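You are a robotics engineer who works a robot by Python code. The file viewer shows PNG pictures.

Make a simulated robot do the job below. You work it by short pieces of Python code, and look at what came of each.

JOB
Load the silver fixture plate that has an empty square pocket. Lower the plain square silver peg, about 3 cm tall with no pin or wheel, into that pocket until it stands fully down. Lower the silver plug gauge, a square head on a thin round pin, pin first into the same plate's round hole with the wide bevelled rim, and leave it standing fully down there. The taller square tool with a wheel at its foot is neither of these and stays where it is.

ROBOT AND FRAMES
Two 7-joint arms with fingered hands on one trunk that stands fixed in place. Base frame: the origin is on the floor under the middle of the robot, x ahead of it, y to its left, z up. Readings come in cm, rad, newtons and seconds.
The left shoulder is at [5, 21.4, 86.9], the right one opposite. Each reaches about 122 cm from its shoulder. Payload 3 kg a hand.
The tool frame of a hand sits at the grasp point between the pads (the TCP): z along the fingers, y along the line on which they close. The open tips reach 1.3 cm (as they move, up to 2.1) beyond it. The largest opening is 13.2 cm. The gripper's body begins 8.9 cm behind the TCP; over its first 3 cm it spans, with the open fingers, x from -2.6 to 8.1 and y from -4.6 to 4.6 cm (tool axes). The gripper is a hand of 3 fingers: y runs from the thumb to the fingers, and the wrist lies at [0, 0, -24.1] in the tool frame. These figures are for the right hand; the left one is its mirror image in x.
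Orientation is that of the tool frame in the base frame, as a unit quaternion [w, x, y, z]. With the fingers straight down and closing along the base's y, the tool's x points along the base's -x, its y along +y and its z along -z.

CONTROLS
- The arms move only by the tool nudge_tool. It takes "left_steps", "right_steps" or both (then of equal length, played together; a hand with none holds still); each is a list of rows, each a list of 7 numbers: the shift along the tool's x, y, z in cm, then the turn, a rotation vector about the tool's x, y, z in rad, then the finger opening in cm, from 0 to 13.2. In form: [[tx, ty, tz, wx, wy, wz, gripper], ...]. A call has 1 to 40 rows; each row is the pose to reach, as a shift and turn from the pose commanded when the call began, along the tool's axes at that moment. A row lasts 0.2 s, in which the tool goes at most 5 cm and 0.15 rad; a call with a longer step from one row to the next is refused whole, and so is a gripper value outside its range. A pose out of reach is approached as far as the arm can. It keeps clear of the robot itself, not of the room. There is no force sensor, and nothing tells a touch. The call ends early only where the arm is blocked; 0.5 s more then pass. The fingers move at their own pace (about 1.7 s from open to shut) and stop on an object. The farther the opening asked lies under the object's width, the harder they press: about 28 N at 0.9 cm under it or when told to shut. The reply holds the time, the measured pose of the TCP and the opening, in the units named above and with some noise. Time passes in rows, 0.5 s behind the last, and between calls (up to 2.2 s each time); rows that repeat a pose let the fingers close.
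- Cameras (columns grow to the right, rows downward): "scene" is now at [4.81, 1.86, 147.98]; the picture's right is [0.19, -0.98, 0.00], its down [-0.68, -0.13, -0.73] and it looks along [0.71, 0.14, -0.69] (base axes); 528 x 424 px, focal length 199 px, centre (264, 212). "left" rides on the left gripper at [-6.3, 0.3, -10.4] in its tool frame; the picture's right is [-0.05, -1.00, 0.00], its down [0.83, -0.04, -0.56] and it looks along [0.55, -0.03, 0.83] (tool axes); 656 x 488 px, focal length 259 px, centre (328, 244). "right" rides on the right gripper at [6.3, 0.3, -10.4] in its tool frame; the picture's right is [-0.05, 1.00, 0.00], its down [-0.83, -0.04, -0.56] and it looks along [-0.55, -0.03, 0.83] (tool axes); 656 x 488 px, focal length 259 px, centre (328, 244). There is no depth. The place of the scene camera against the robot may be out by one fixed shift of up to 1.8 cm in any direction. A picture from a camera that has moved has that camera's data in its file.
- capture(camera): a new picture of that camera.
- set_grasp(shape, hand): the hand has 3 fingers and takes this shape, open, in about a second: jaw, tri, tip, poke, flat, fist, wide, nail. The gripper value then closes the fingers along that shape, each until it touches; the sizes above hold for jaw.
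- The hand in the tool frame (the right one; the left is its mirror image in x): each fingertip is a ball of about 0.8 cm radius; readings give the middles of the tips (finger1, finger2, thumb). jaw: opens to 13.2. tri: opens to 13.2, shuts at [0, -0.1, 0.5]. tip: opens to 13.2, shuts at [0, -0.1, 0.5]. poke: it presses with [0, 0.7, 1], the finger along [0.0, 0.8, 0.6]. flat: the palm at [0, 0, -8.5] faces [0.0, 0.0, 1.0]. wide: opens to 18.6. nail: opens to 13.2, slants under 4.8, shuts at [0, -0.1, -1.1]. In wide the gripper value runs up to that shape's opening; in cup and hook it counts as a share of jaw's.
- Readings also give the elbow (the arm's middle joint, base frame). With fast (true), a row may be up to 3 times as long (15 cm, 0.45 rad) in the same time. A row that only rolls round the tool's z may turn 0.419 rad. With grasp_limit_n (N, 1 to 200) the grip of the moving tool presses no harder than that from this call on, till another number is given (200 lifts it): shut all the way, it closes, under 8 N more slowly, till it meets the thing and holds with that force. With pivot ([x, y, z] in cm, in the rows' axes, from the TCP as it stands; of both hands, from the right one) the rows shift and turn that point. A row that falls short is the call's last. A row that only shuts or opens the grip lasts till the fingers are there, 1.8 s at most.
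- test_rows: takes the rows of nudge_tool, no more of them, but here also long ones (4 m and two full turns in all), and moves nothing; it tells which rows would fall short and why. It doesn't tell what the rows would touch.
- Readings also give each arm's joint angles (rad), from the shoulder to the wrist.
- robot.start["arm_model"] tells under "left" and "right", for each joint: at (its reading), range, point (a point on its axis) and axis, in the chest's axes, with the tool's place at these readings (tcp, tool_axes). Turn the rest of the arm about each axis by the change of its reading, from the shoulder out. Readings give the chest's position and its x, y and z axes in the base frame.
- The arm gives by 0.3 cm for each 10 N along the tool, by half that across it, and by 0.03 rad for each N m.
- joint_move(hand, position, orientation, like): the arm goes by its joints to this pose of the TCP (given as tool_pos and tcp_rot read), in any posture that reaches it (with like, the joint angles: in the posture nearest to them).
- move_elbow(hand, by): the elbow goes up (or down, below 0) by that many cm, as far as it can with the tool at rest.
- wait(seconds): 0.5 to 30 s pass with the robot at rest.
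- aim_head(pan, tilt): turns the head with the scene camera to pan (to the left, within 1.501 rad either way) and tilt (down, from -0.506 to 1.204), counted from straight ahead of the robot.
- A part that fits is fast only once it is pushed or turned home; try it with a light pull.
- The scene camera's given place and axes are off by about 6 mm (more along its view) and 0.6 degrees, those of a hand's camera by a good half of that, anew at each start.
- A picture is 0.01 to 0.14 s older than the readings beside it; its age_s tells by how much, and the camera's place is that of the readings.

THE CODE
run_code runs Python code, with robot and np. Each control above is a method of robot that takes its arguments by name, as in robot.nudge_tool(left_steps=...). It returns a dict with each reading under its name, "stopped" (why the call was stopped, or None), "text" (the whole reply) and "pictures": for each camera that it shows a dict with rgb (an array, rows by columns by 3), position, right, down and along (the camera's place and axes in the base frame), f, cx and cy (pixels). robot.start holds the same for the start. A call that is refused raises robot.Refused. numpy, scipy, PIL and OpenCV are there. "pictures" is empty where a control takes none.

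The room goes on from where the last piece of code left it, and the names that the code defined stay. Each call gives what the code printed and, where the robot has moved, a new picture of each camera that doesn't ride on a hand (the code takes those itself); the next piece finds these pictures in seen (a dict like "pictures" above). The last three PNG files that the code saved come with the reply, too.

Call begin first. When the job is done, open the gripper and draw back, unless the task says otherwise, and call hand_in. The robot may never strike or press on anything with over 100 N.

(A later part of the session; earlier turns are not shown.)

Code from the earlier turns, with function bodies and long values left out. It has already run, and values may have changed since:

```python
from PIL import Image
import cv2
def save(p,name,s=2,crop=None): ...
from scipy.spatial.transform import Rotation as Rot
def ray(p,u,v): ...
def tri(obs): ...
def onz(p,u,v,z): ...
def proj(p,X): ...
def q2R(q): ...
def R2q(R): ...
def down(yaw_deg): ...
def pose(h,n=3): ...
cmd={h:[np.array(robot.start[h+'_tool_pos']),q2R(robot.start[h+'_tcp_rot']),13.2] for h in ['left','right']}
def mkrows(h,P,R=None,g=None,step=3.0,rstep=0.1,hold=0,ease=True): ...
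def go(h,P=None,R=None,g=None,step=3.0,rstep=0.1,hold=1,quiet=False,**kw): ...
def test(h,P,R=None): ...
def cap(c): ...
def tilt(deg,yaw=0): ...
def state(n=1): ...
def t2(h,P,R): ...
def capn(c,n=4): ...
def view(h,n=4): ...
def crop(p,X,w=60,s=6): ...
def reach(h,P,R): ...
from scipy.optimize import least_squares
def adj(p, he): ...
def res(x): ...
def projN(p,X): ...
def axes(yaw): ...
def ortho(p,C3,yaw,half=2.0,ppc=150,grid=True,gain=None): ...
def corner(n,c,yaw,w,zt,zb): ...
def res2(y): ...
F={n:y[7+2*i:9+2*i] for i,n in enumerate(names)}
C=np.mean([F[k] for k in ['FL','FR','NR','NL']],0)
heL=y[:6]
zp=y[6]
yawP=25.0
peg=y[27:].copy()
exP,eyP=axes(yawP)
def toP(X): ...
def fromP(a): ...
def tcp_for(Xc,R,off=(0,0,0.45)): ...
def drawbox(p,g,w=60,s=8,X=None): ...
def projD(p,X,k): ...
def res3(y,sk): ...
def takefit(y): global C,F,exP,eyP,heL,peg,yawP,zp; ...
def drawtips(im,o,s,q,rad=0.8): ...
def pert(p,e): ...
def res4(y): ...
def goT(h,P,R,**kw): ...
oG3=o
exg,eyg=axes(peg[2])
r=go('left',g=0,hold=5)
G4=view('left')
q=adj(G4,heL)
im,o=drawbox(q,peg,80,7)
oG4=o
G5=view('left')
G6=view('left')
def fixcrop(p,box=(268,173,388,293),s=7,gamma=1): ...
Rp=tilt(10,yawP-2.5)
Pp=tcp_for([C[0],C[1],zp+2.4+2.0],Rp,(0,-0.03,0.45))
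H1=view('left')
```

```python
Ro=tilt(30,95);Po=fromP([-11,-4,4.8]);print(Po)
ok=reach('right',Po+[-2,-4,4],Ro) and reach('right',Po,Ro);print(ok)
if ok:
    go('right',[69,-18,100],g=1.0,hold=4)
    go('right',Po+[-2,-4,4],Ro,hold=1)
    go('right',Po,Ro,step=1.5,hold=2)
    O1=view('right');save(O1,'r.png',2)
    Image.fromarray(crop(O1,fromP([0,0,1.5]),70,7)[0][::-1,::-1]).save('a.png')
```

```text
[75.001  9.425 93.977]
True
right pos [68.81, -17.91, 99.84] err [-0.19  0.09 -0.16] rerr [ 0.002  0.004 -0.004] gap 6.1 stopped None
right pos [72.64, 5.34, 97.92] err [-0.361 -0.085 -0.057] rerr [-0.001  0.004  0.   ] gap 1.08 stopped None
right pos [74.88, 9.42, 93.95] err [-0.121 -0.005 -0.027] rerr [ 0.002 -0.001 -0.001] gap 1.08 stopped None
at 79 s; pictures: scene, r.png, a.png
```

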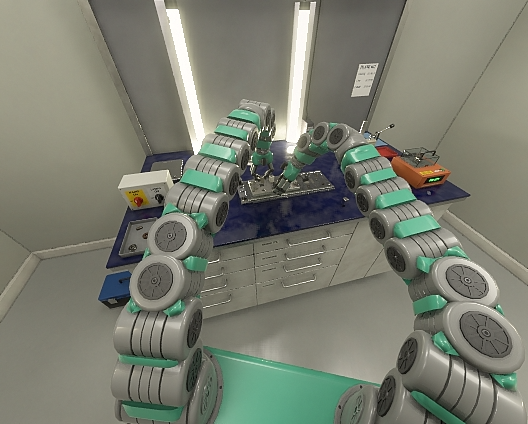

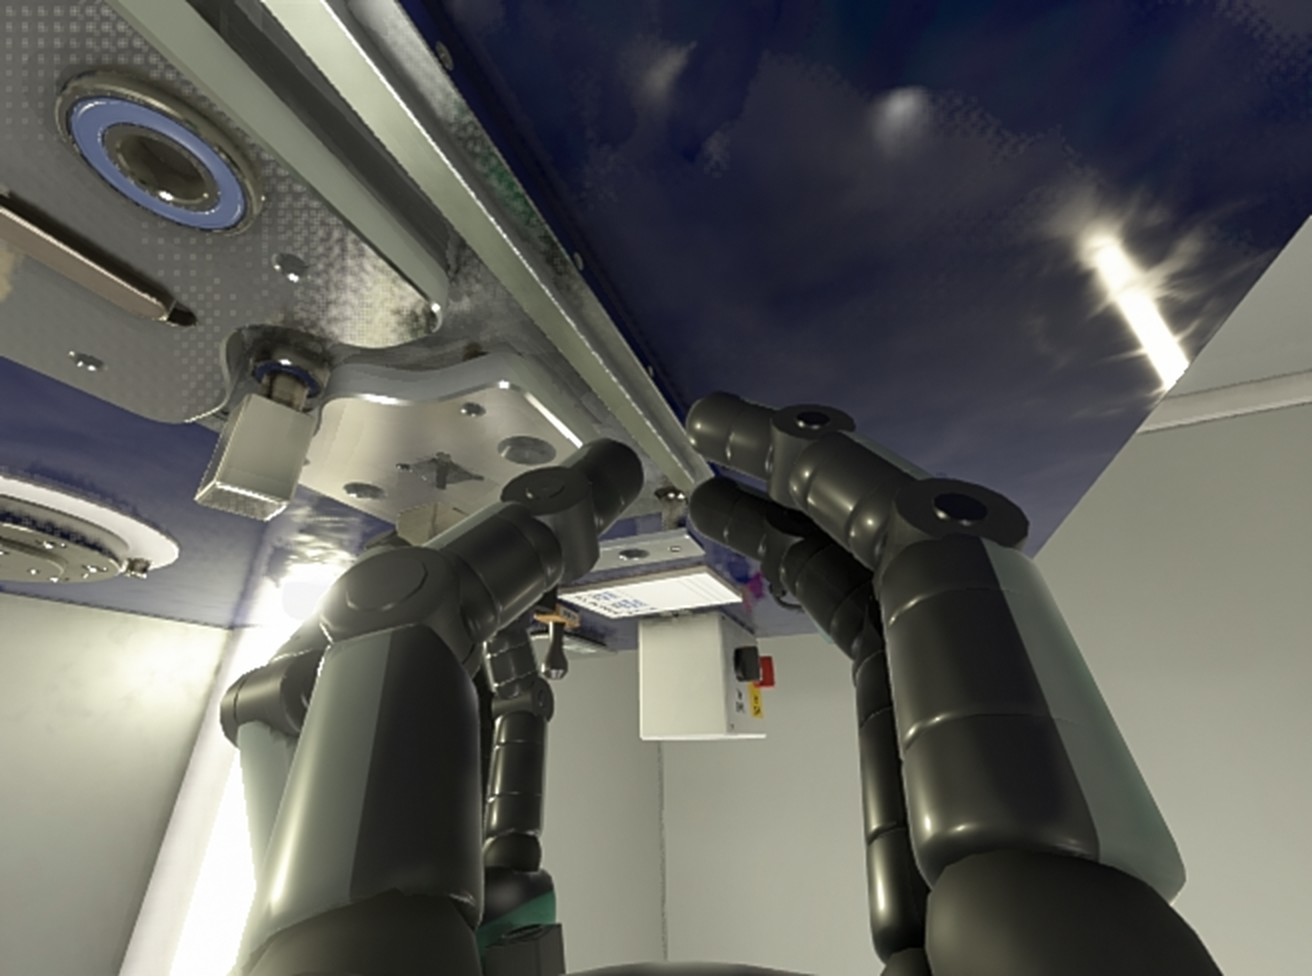

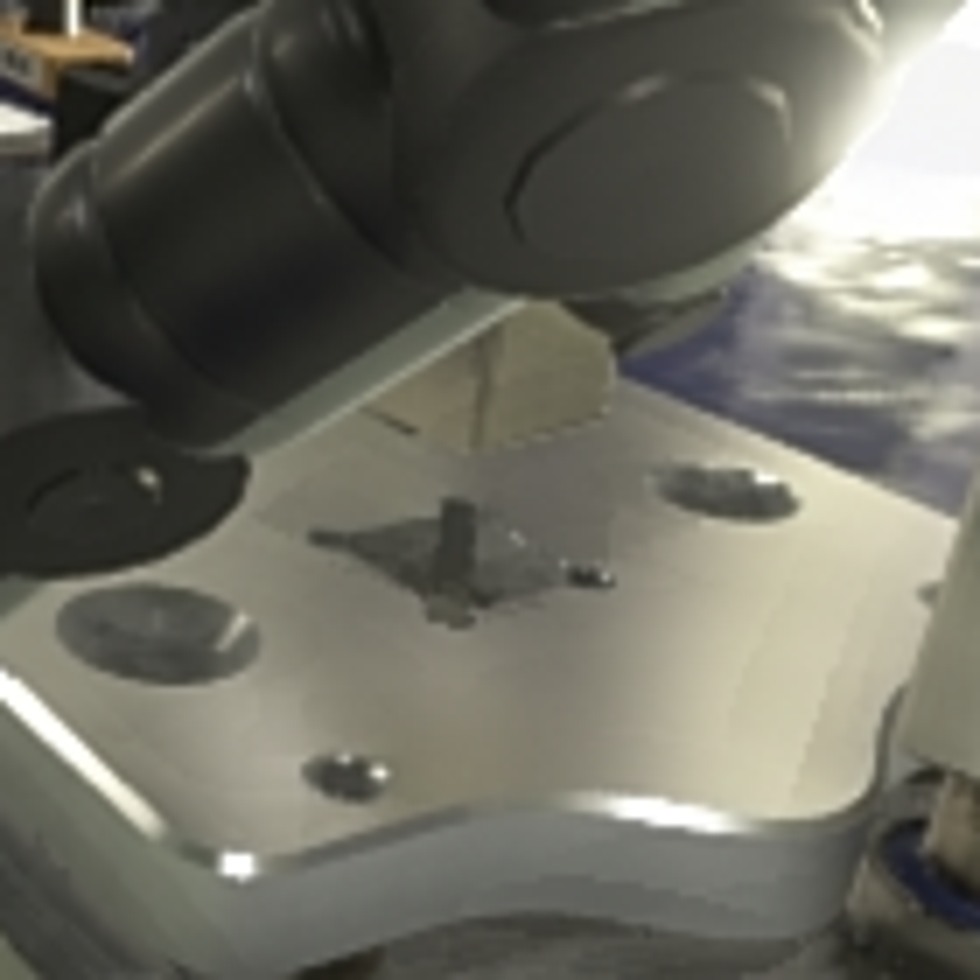

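```python
camR=np.array([6.3,0.3,-10.4])
cpos=cmd['right'][0]+cmd['right'][1].apply(camR)-0.7*exP
Ro=tilt(45,97);Po=cpos-Ro.apply(camR);print(toP(Po))
if reach('right',Po,Ro):
    go('right',Po,Ro,step=1.5,rstep=0.06,hold=2)
    O1=view('right',6);H1=view('left',6)
    im,oO=crop(O1,fromP([0,0,1.5]),70,8);Image.fromarray(im[::-1,::-1]).save('a.png')
    im,oH=crop(H1,fromP([1.5,0.5,0]),110,6);Image.fromarray(im).save('b.png');print(oO,oH,H1['P'])
```

```text
[-11.707  -2.773   7.758]
right pos [73.68, 10.17, 96.92] err [-0.172 -0.082 -0.015] rerr [-0.003 -0.001 -0.003] gap 1.08 stopped None
(119, 109) (210, 74) [83.11 17.52 94.09]
at 82 s; pictures: scene, a.png, b.png
```

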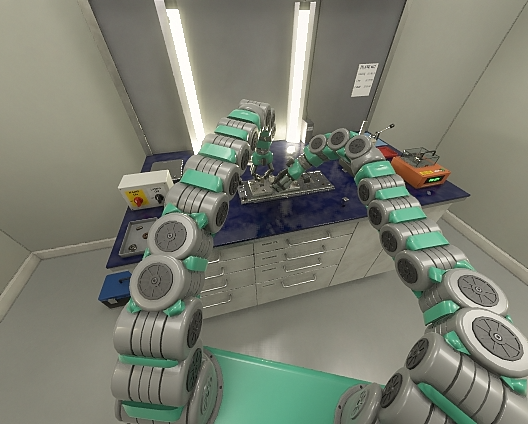

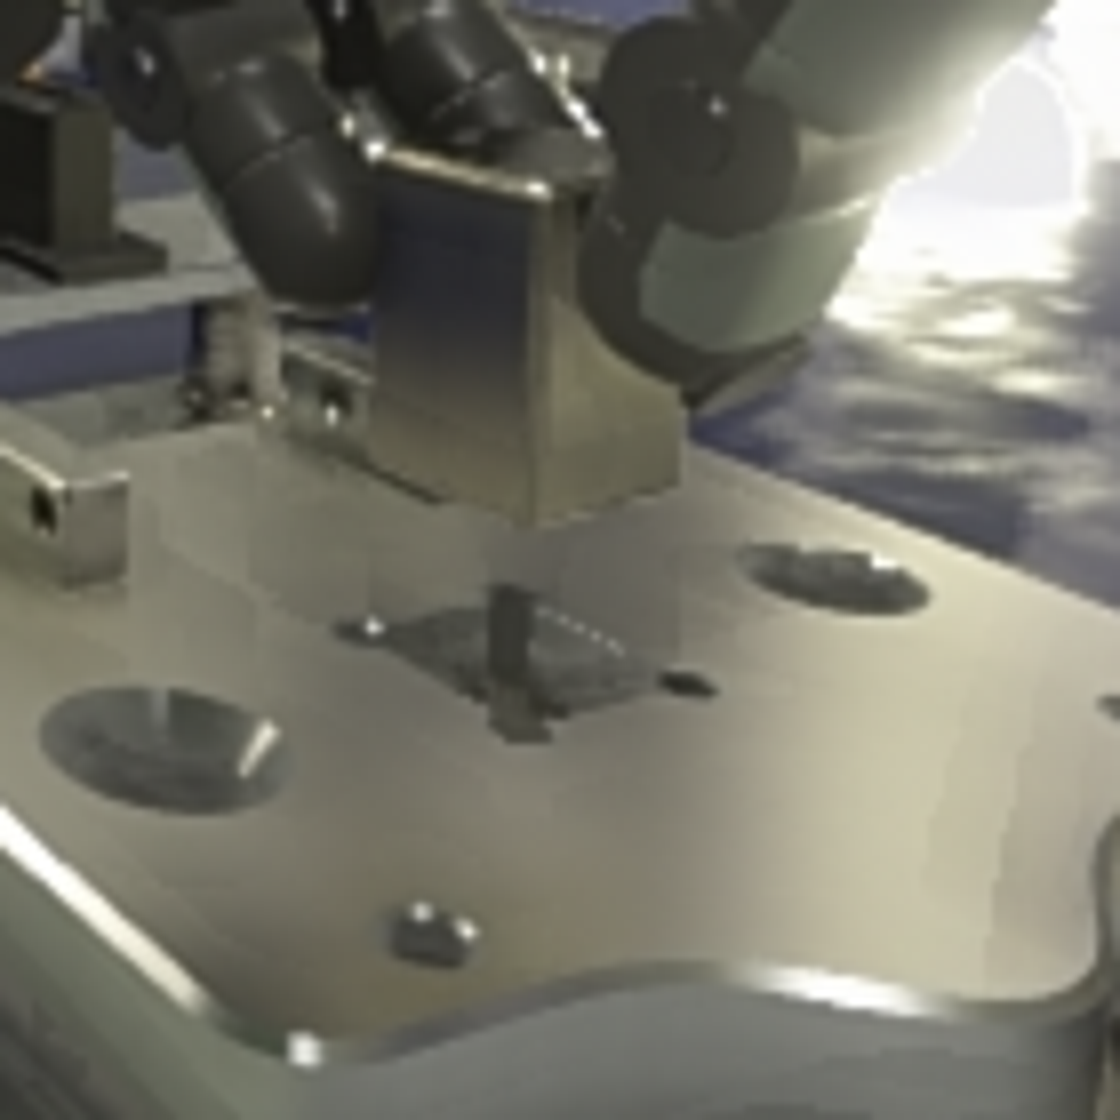

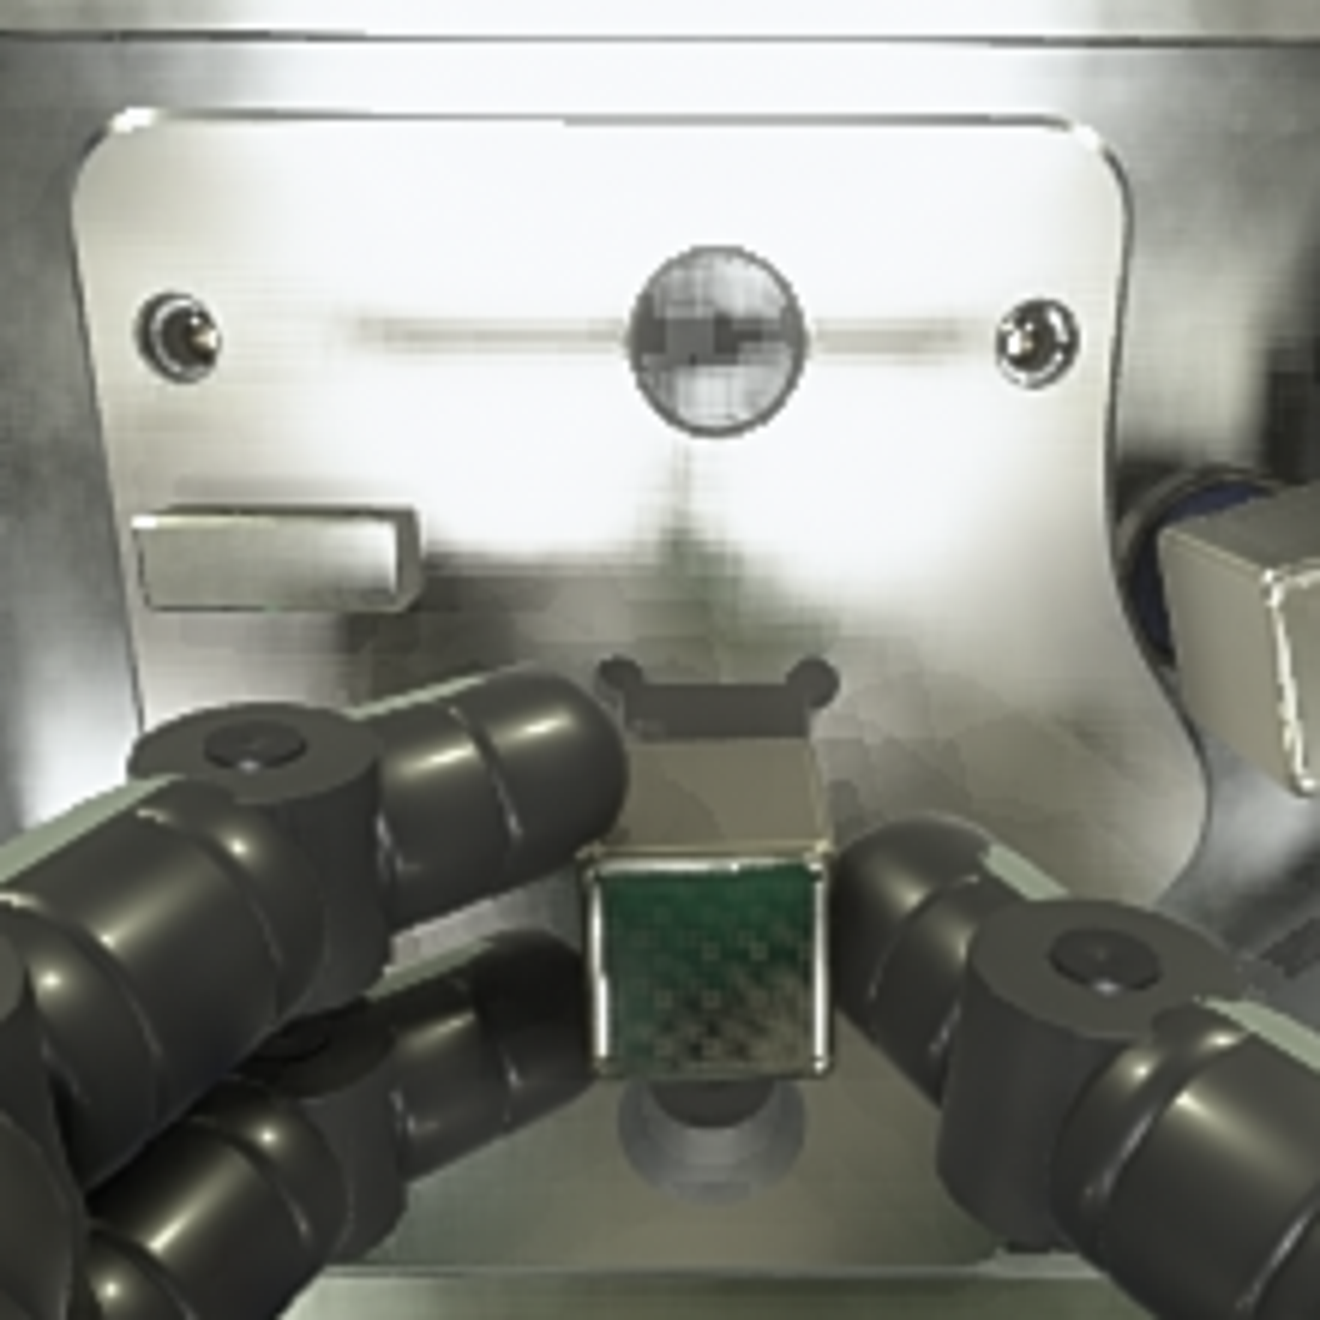

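```python
FP={k:toP(np.r_[v,zp])*[1,1,0] for k,v in F.items()}
print(FP)
for k,(a,b) in {'FL':(1,1),'FR':(1,-1),'NR':(-1,-1),'NL':(-1,1)}.items(): FP[k]=np.array([1.01*a,1.01*b,0])
def fromPN(A): A=np.asarray(A,float);return np.r_[C,zp]+A[...,:1]*exP+A[...,1:2]*eyP+A[...,2:3]*np.array([0,0,1.])
def campose(p,he,obs,sig=0.35,sp=0.12,sr=0.005):
    def f(e):
        q=adj(pert(p,e),he)
        return np.r_[np.concatenate([(proj(q,fromP(FP[n]))-uv)/sig for n,uv in obs.items()]),e[:3]/sr,e[3:]/sp]
    s=least_squares(f,np.zeros(6));print('cam',s.x,'res',s.fun[:-6]*sig)
    return adj(pert(p,s.x),he)
def UV(o,s,d,flip=None): return {n:np.array([o[0]+((flip-u) if flip else u)/s,o[1]+((flip-v) if flip else v)/s]) for n,(u,v) in d.items()}
qH=campose(H1,heL,UV(oH,6,{'FL':(618,679),'FR':(815,682),'h2':(716,341),'bFL':(180,338),'bFR':(1036,343),'h1':(711,1127)}),sp=0.06,sr=0.003)
qO=campose(O1,np.zeros(6),UV(oO,8,{'NL':(360,631),'FL':(512,595),'FR':(687,684),'NR':(522,730),'h1':(165,750),'h2':(838,579),'bNR':(432,935)},1120),sp=0.3,sr=0.008)
def pegpt(n,g,w=1.9,h=3.1,ch=0.0):
    a=np.array([(w/2-ch)*(1 if n[1]=='F' else -1),(w/2-ch)*(1 if n[2]=='L' else -1),h if n[0]=='t' else 0])
    return fromP(g[:3]+Rot.from_rotvec(g[3:6]).apply(a))
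oa=UV(oH,6,{'bFR':(810,737),'tFL':(580,848),'tFR':(836,846),'tNR':(834,1080),'tNL':(594,1082)})
ob=UV(oO,8,{'bNR':(535,531),'bFR':(683,487),'bNL':(372,470),'tNR':(543,195),'tNL':(374,153)},1120)
def f(g): return np.r_[np.concatenate([proj(qH,pegpt(n,g,g[6],g[7]))-uv for n,uv in oa.items()]+[proj(qO,pegpt(n,g,g[6],g[7],0.03))-uv for n,uv in ob.items()])/0.5,g[3:5]/0.03]
s=least_squares(f,[0,0,2,0,0,0,1.9,3.1]);gp=s.x;print(gp,np.degrees(gp[3:6]),s.fun*0.5,np.sqrt(np.diag(np.linalg.inv(s.jac.T@s.jac))))
print('tcp in plate',toP(H1['P']),toP(cmd['left'][0]))
```

```text
{'FL': array([1.002, 1.01 , 0.   ]), 'FR': array([ 0.995, -1.012,  0.   ]), 'NR': array([-0.995, -0.99 ,  0.   ]), 'NL': array([-1.002,  0.992,  0.   ]), 'h1': array([-4.092, -0.005,  0.   ]), 'h2': array([4.205, 0.007, 0.   ]), 'bFL': array([4.22 , 5.076, 0.   ]), 'bFR': array([ 4.22 , -3.013,  0.   ]), 'bNR': array([-4.082, -3.013,  0.   ]), 'bNL': array([-4.055,  5.088,  0.   ])}
cam [ 0.002 -0.001  0.001 -0.096 -0.008  0.027] res [-0.153  0.484 -0.174  0.111  0.249  0.267 -0.44  -0.084  0.221 -0.029
  0.258 -0.639]
cam [ 0.004  0.001 -0.003  0.217 -0.101 -0.491] res [ 0.31  -0.215 -0.34   0.018 -0.444 -0.091 -0.226  0.06  -0.397  0.334
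  0.541  0.175  0.486 -0.28 ]
[-0.066  0.04   1.854 -0.02  -0.022  0.033  1.909  3.114] [-1.143 -1.289  1.864] [ 0.761 -0.239 -0.362  0.663  0.074  0.046  0.062 -0.579 -0.186 -0.147
  0.339 -0.219  0.193 -0.463  0.084  0.782  0.027  0.038 -0.287  0.001
 -0.333 -0.375] [0.024 0.02  0.023 0.007 0.008 0.008 0.014 0.033]
tcp in plate [-0.277  0.039  4.913] [-0.077  0.033  4.843]
at 82 s; pictures: none, as the robot has not moved
```

```python
MP=np.array([exP,eyP,[0,0,1.]]).T
def corr(h,piv,d,w=(0,0,0),**kw):
    Q=Rot.from_rotvec(MP@np.array(w,float));P0,R0,_=cmd[h];pv=fromP(piv)
    return go(h,pv+Q.apply(P0-pv)+MP@np.array(d,float),Q*R0,**kw)
corr('left',gp[:3],[0.06,-0.04,-1.35],[0.016,0.018,-0.027],step=0.3,hold=3)
def look(g=None):
    global H,O
    H=view('left',5);O=view('right',5)
    a=np.array(Image.fromarray(np.clip(O['rgb'],0,255).astype(np.uint8)).crop((oO[0]+25,oO[1]+25,oO[0]+115,oO[1]+115)).resize((900,900),Image.BICUBIC))[::-1,::-1]
    b=fixcrop(H,(283,173,373,263),10)
    Image.fromarray(np.hstack([a,b])).save('a.png')
    print('tcp',toP(H['P']),'cmd',toP(cmd['left'][0]),'gap',H['r']['left_finger_gap'])
look()
im,oH=crop(H,fromP([1.5,0.5,0]),110,6);Image.fromarray(im).save('b.png');print(oH)
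```

```text
left pos [83.42, 17.67, 92.7] err [-0.014  0.106  0.03 ] rerr [-0.002 -0.002  0.   ] gap 1.24 stopped None
tcp [0.067 0.048 3.523] cmd [ 0.036 -0.055  3.492] gap 1.24
(207, 77)
at 84 s; pictures: scene, a.png, b.png
```

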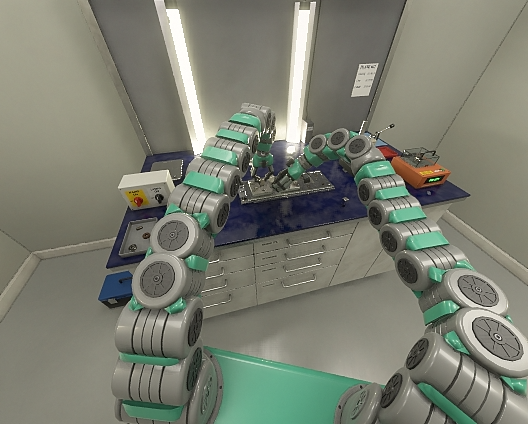

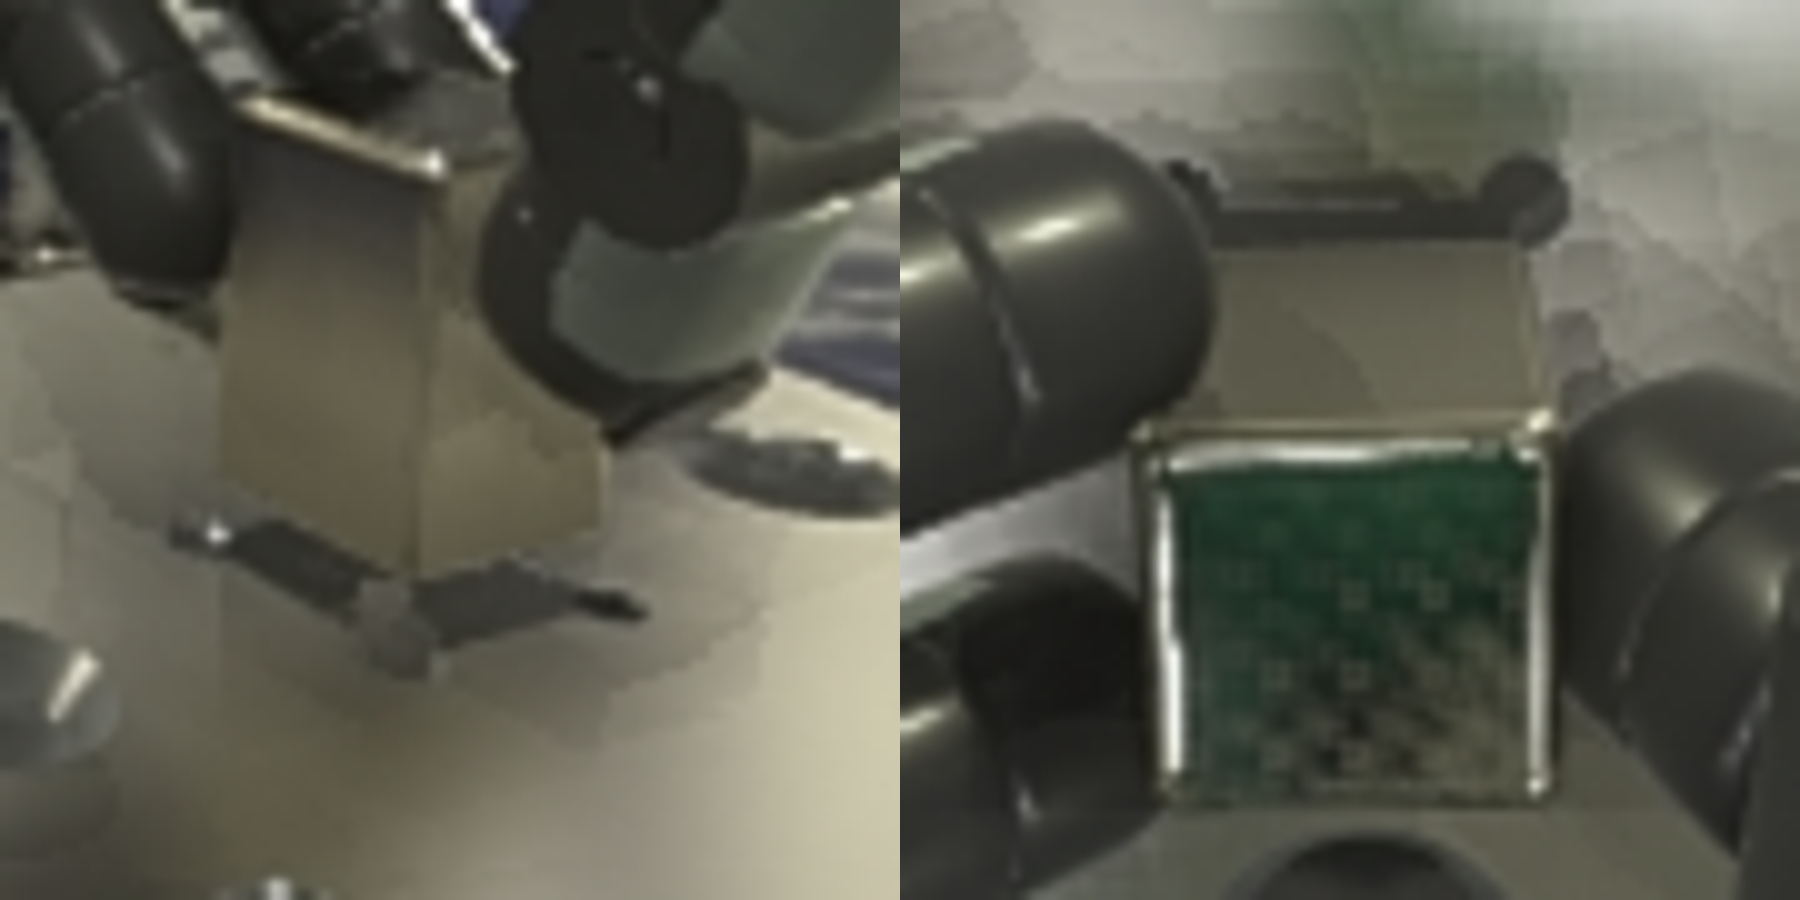

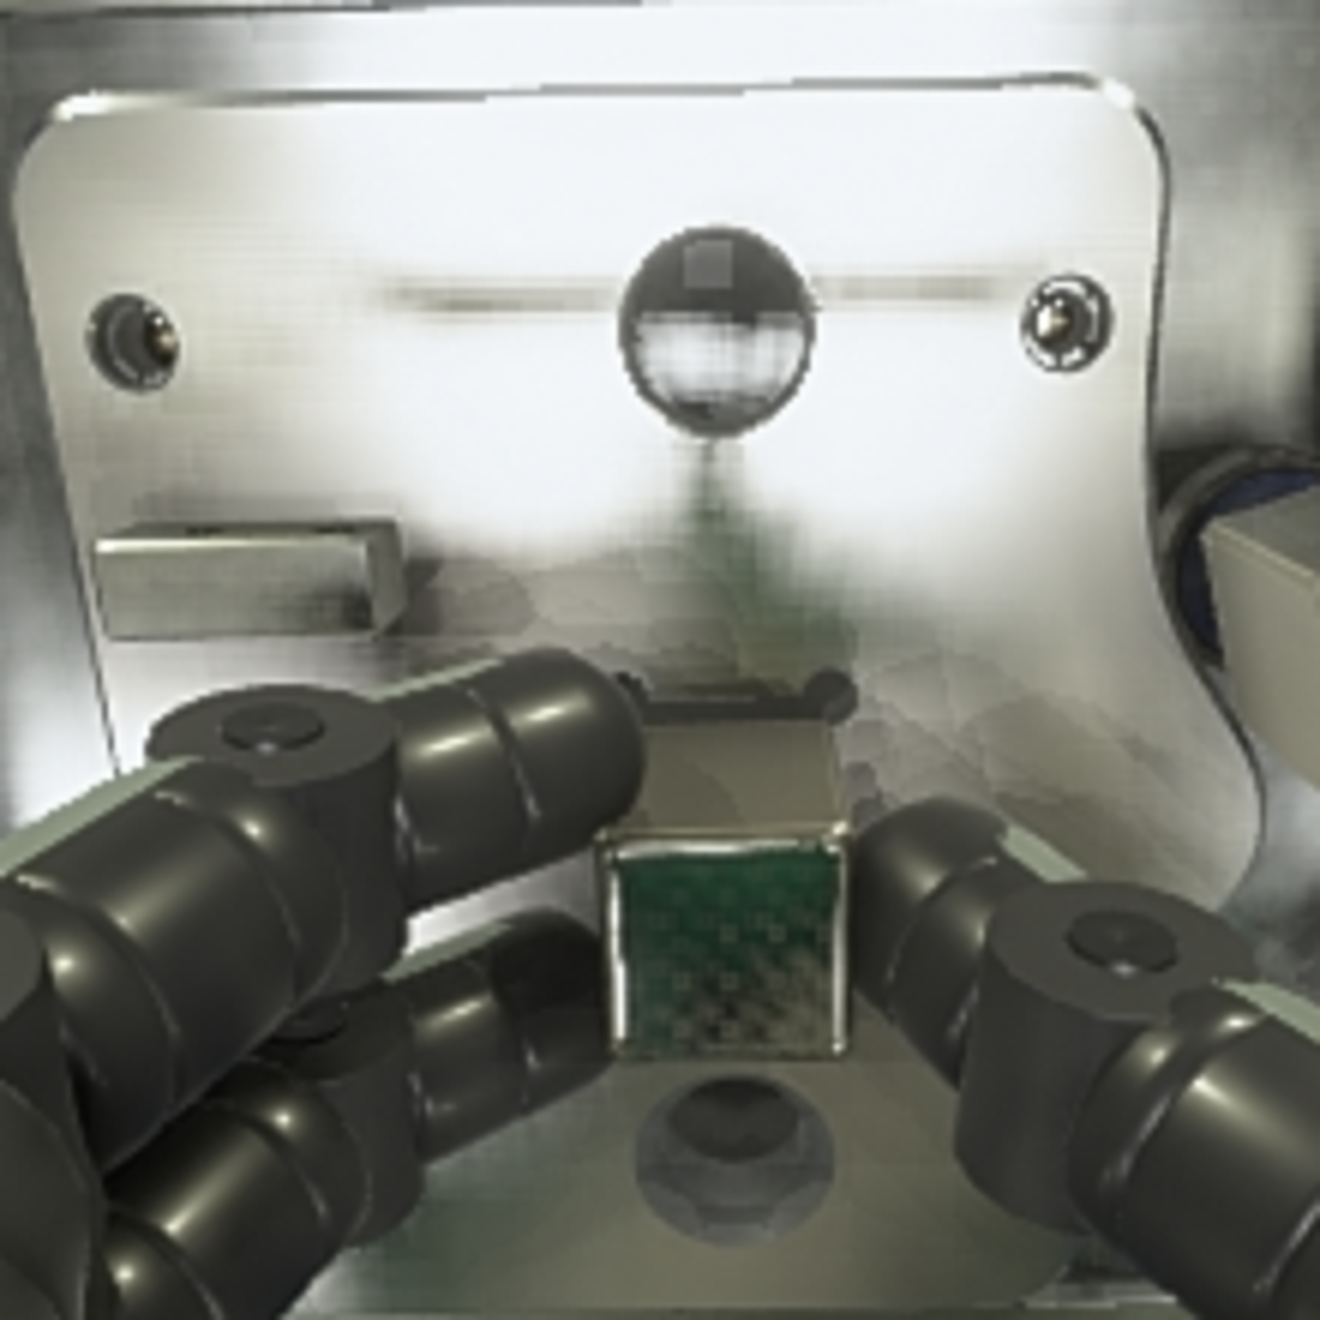

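```python
def UVr(d): return UV((oO[0]+25,oO[1]+25),10,d,900)
def UVl(d): return UV((283,173),10,{n:(u-900,v) for n,(u,v) in d.items()})
qH=campose(H,heL,UV(oH,6,{'FR':(829,696),'h2':(717,331),'bFL':(134,341),'bFR':(1066,323),'h1':(736,1160)}),sp=0.06,sr=0.003)
for n,uv in UVr({'NL':(200,535),'FR':(610,604),'NR':(398,662)}).items(): print(n,proj(qO,fromP(FP[n]))-uv)
oa=UVl({'bFR':(1524,238),'tFL':(1126,424),'tFR':(1560,409),'tNR':(1557,808),'tNL':(1155,812)})
ob=UVr({'bNR':(413,588),'bFR':(603,533),'bNL':(217,478),'tNR':(433,175),'tNL':(236,108)})
s=least_squares(f,[0,0,.5,0,0,0,1.9,3.1]);gp=s.x;print(gp,np.degrees(gp[3:6]),s.fun*0.5)
```

```text
cam [ 0.001 -0.    -0.001  0.001  0.032  0.022] res [ 0.289 -0.148 -0.035  0.115 -0.116  0.086  0.124 -0.043 -0.363 -0.034]
NL [ 0.31 -0.59]
FR [-0.319 -0.191]
NR [-0.676  0.01 ]
[-0.036 -0.033  0.572 -0.009  0.001  0.012  1.931  3.079] [-0.49   0.05   0.675] [ 0.232 -0.14   0.042  0.07   0.034  0.492  0.175 -0.612 -0.163 -0.152
  0.139  0.345  0.006 -0.076  0.275 -0.234 -0.337 -0.112  0.477  0.345
 -0.143  0.015]
at 84 s; pictures: none, as the robot has not moved
```

```python
corr('left',gp[:3],[0.035,0.033,-0.42],[0.005,0,-0.009],step=0.15,hold=3)
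look()
im,oH=crop(H,fromP([1.5,0.5,0]),110,6);Image.fromarray(im).save('b.png');print(oH)
```

```text
left pos [83.26, 17.58, 92.48] err [-0.199 -0.014  0.231] rerr [ 0.001 -0.005 -0.   ] gap 1.24 stopped None
tcp [-0.111  0.018  3.303] cmd [ 0.071 -0.037  3.072] gap 1.24
(210, 79)
at 87 s; pictures: scene, a.png, b.png
```

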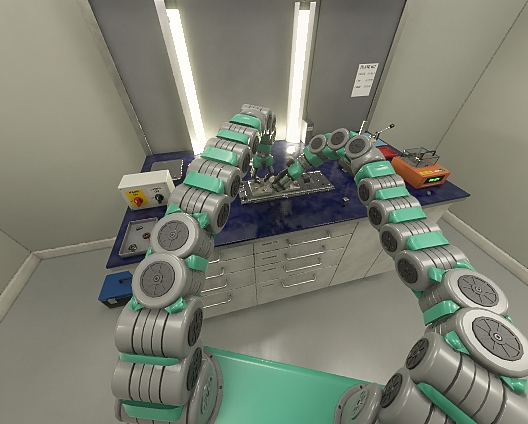

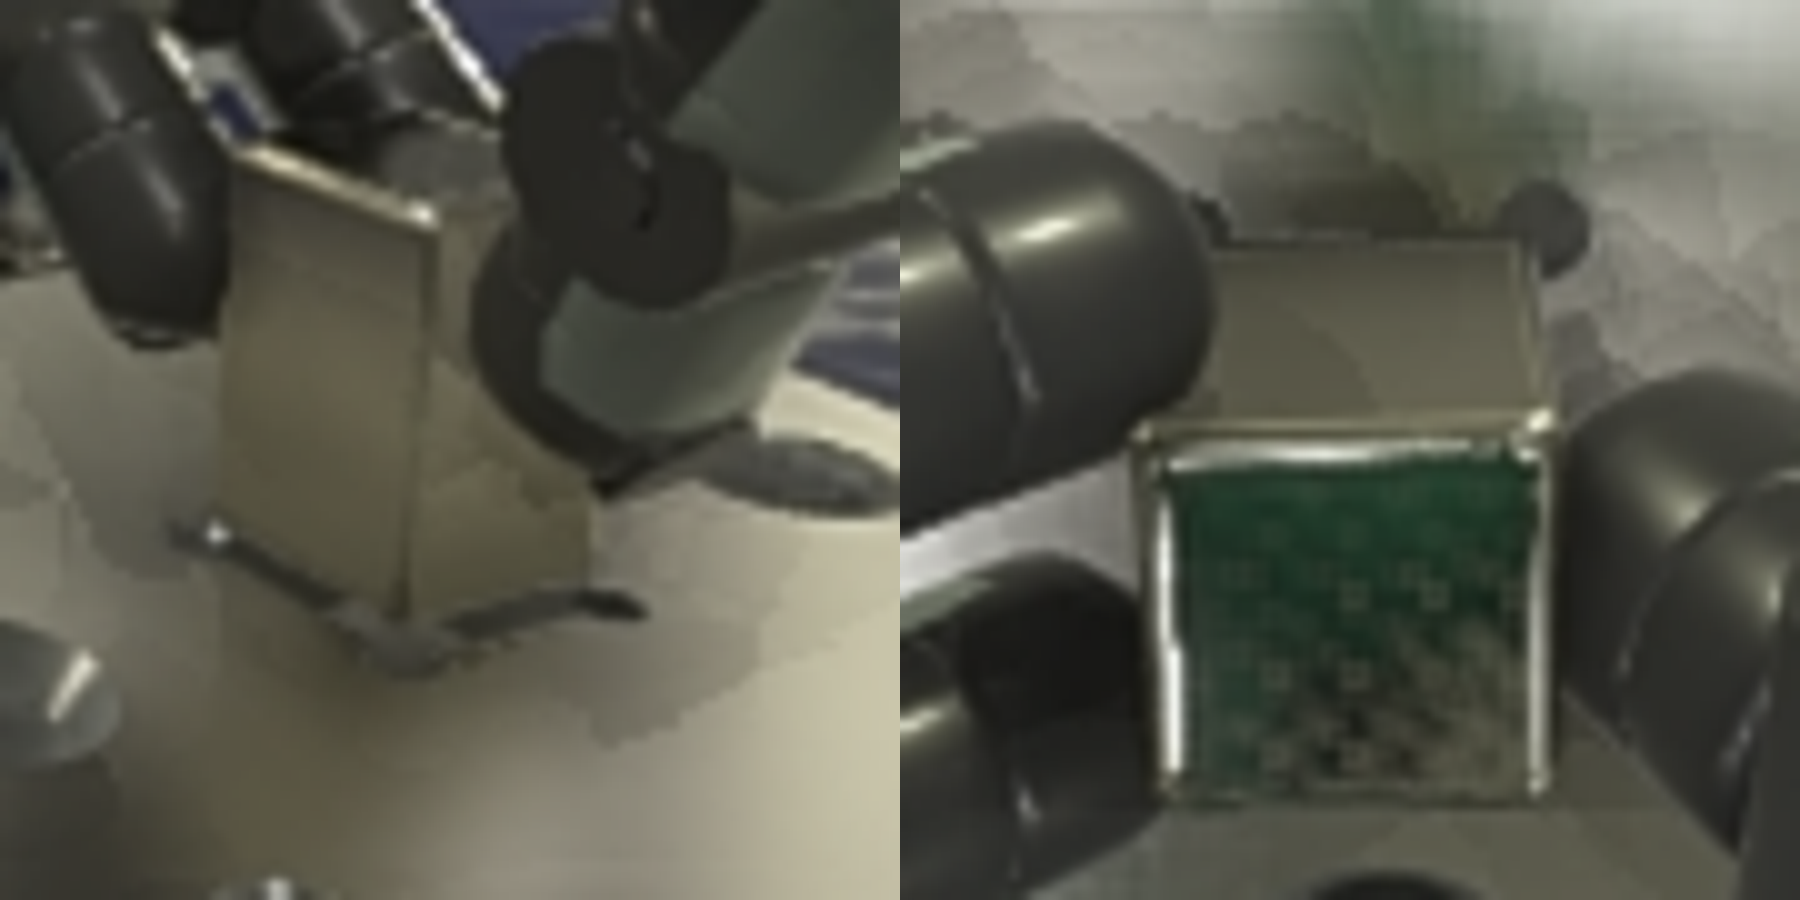

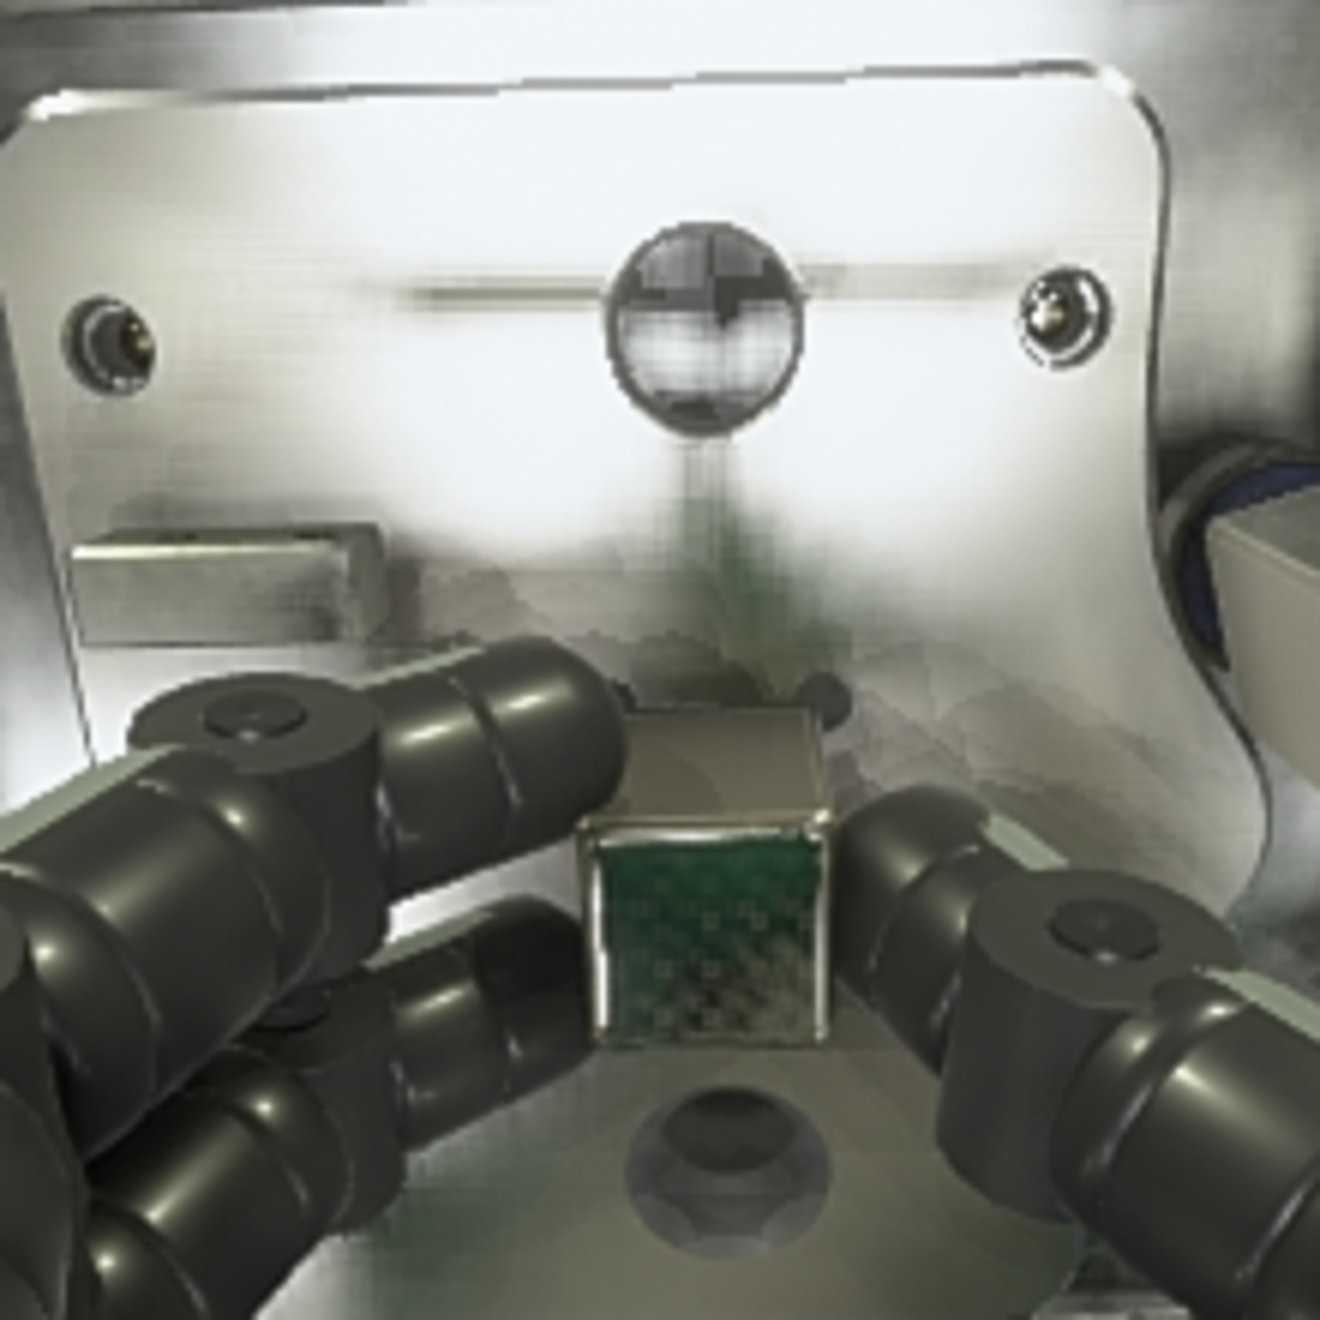

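```python
qH=campose(H,heL,UV(oH,6,{'FR':(824,702),'h2':(705,330),'bFL':(110,346),'bFR':(1064,316),'h1':(728,1172)}),sp=0.1,sr=0.003)
oa=UVl({'bFR':(1526,238),'tFL':(1126,424),'tFR':(1560,409),'tNR':(1557,808),'tNL':(1155,812)})
ob=UVr({'bNR':(401,630),'bFR':(592,578),'bNL':(212,522),'tNR':(427,226),'tNL':(228,155)})
s=least_squares(f,[0,0,.5,0,0,0,1.9,3.1]);gp=s.x;print(gp,np.degrees(gp[3:6]),s.fun*0.5)
```

```text
cam [-0.     0.     0.     0.072  0.001 -0.038] res [ 0.014 -0.369 -0.038 -0.003 -0.008 -0.001  0.008  0.196  0.055  0.12 ]
[ 0.014  0.052  0.164 -0.003  0.002  0.004  1.934  3.074] [-0.2    0.099  0.207] [ 0.128  0.08  -0.04   0.071 -0.061  0.473  0.154 -0.563 -0.195 -0.104
 -0.109 -0.001 -0.214 -0.121  0.353  0.079 -0.14  -0.219  0.109  0.389
 -0.058  0.029]
at 87 s; pictures: none, as the robot has not moved
```

```python
corr('left',gp[:3],[-0.012,-0.04,0],[0,0,0],step=0.15,hold=2)
corr('left',gp[:3],[0,0,-0.45],[0,0,0],step=0.08,hold=3)
look()
```

```text
left pos [83.27, 17.57, 92.48] err [-0.194  0.017  0.231] rerr [ 0.001 -0.005 -0.   ] gap 1.24 stopped None
left pos [83.35, 17.49, 92.04] err [-0.114 -0.063  0.241] rerr [ 0.001 -0.005 -0.   ] gap 1.38 stopped None
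tcp [-0.071 -0.088  2.873] cmd [ 0.059 -0.077  2.622] gap 1.38
at 90 s; pictures: scene, a.png
```

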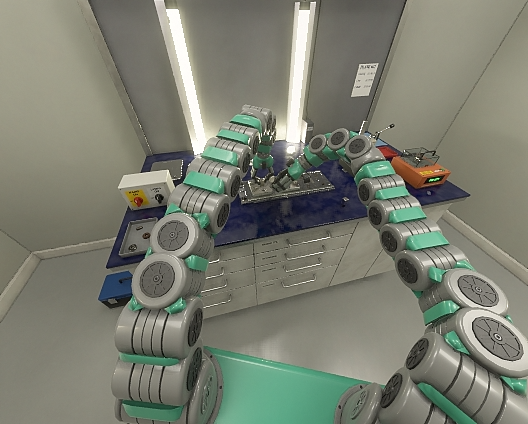

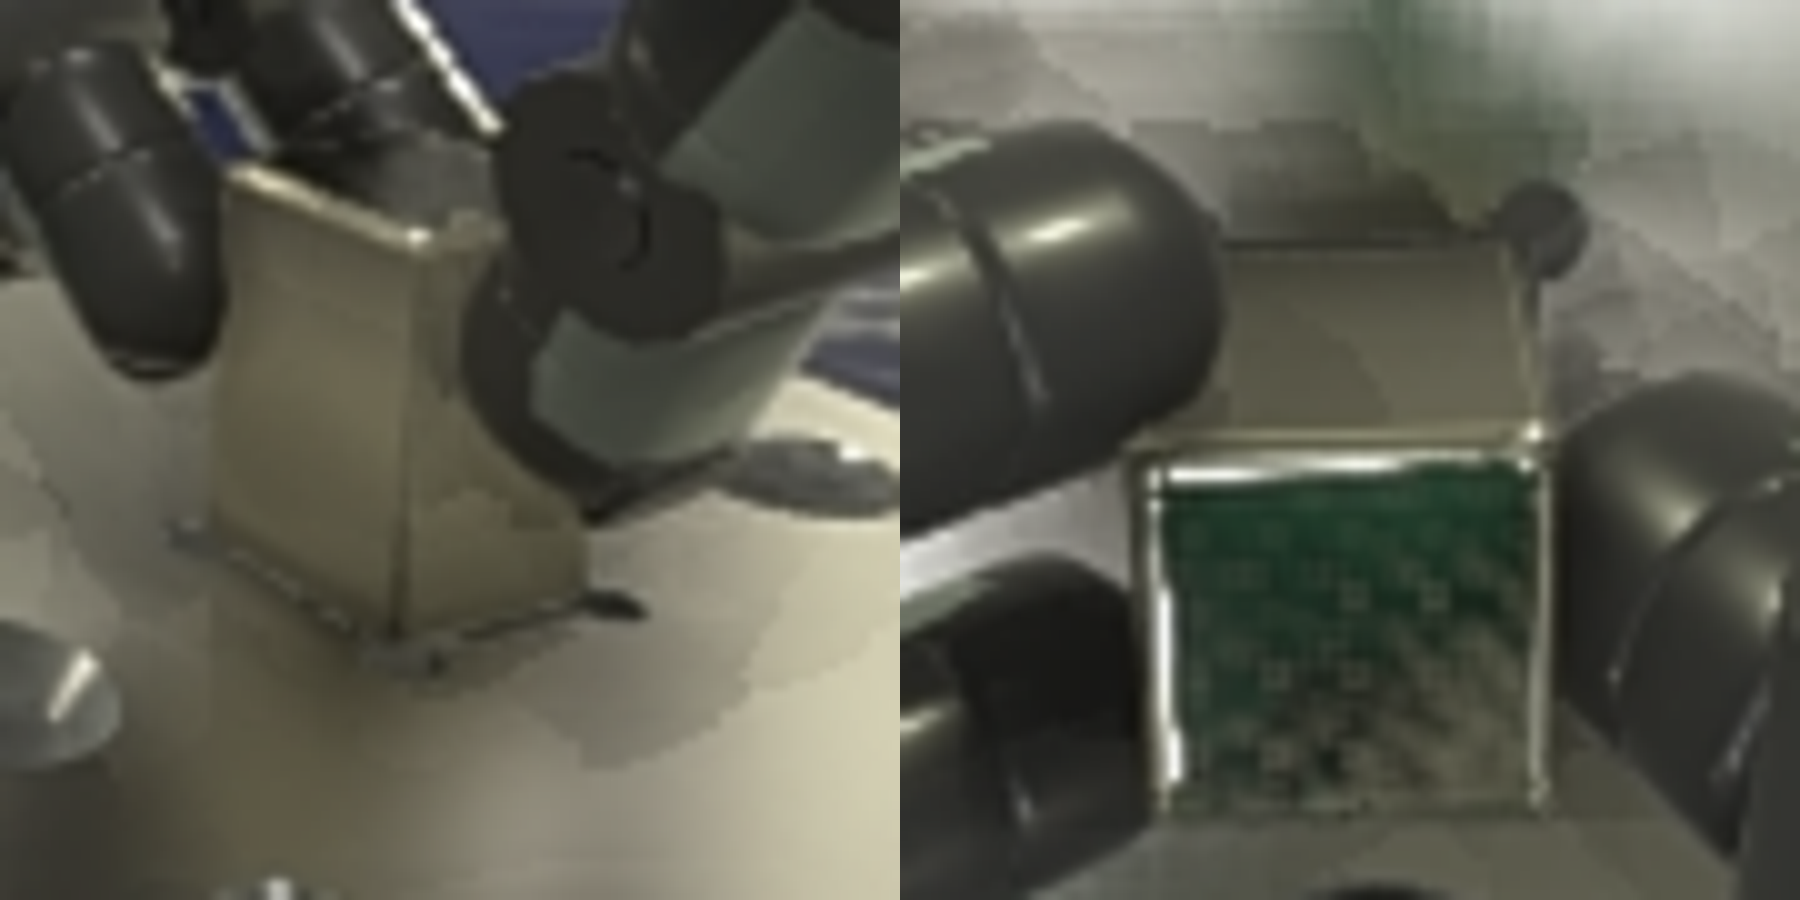

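```python
Hc,Oc=H,O
def tmatch(p0,p1,uv,w=11):
    # subpixel shift of patch about uv from p0 to p1
    a=np.asarray(p0['rgb'],np.float32).mean(2);b=np.asarray(p1['rgb'],np.float32).mean(2)
    S=8;u,v=int(uv[0]),int(uv[1]);m=14
    A=cv2.resize(a[v-w:v+w,u-w:u+w],None,fx=S,fy=S,interpolation=cv2.INTER_CUBIC)
    B=cv2.resize(b[v-w-m:v+w+m,u-w-m:u+w+m],None,fx=S,fy=S,interpolation=cv2.INTER_CUBIC)
    r=cv2.matchTemplate(B,A,cv2.TM_CCOEFF_NORMED);_,mx,_,l=cv2.minMaxLoc(r)
    return np.array(l)/S-m,mx
im,oH=crop(H,fromP([1.5,0.5,0]),110,6);Image.fromarray(im).save('b.png');print(oH)
corr('left',gp[:3],[0,0,0.4],step=0.1,hold=3)
look()
im,oH2=crop(H,fromP([1.5,0.5,0]),110,6);Image.fromarray(im).save('c.png');print(oH2)
```

```text
(210, 81)
left pos [83.48, 17.57, 92.23] err [0.016 0.017 0.031] rerr [ 0.001 -0.005 -0.   ] gap 1.28 stopped None
tcp [ 0.08  -0.068  3.053] cmd [ 0.059 -0.077  3.022] gap 1.28
(207, 80)
at 93 s; pictures: scene, b.png, a.png, c.png
```

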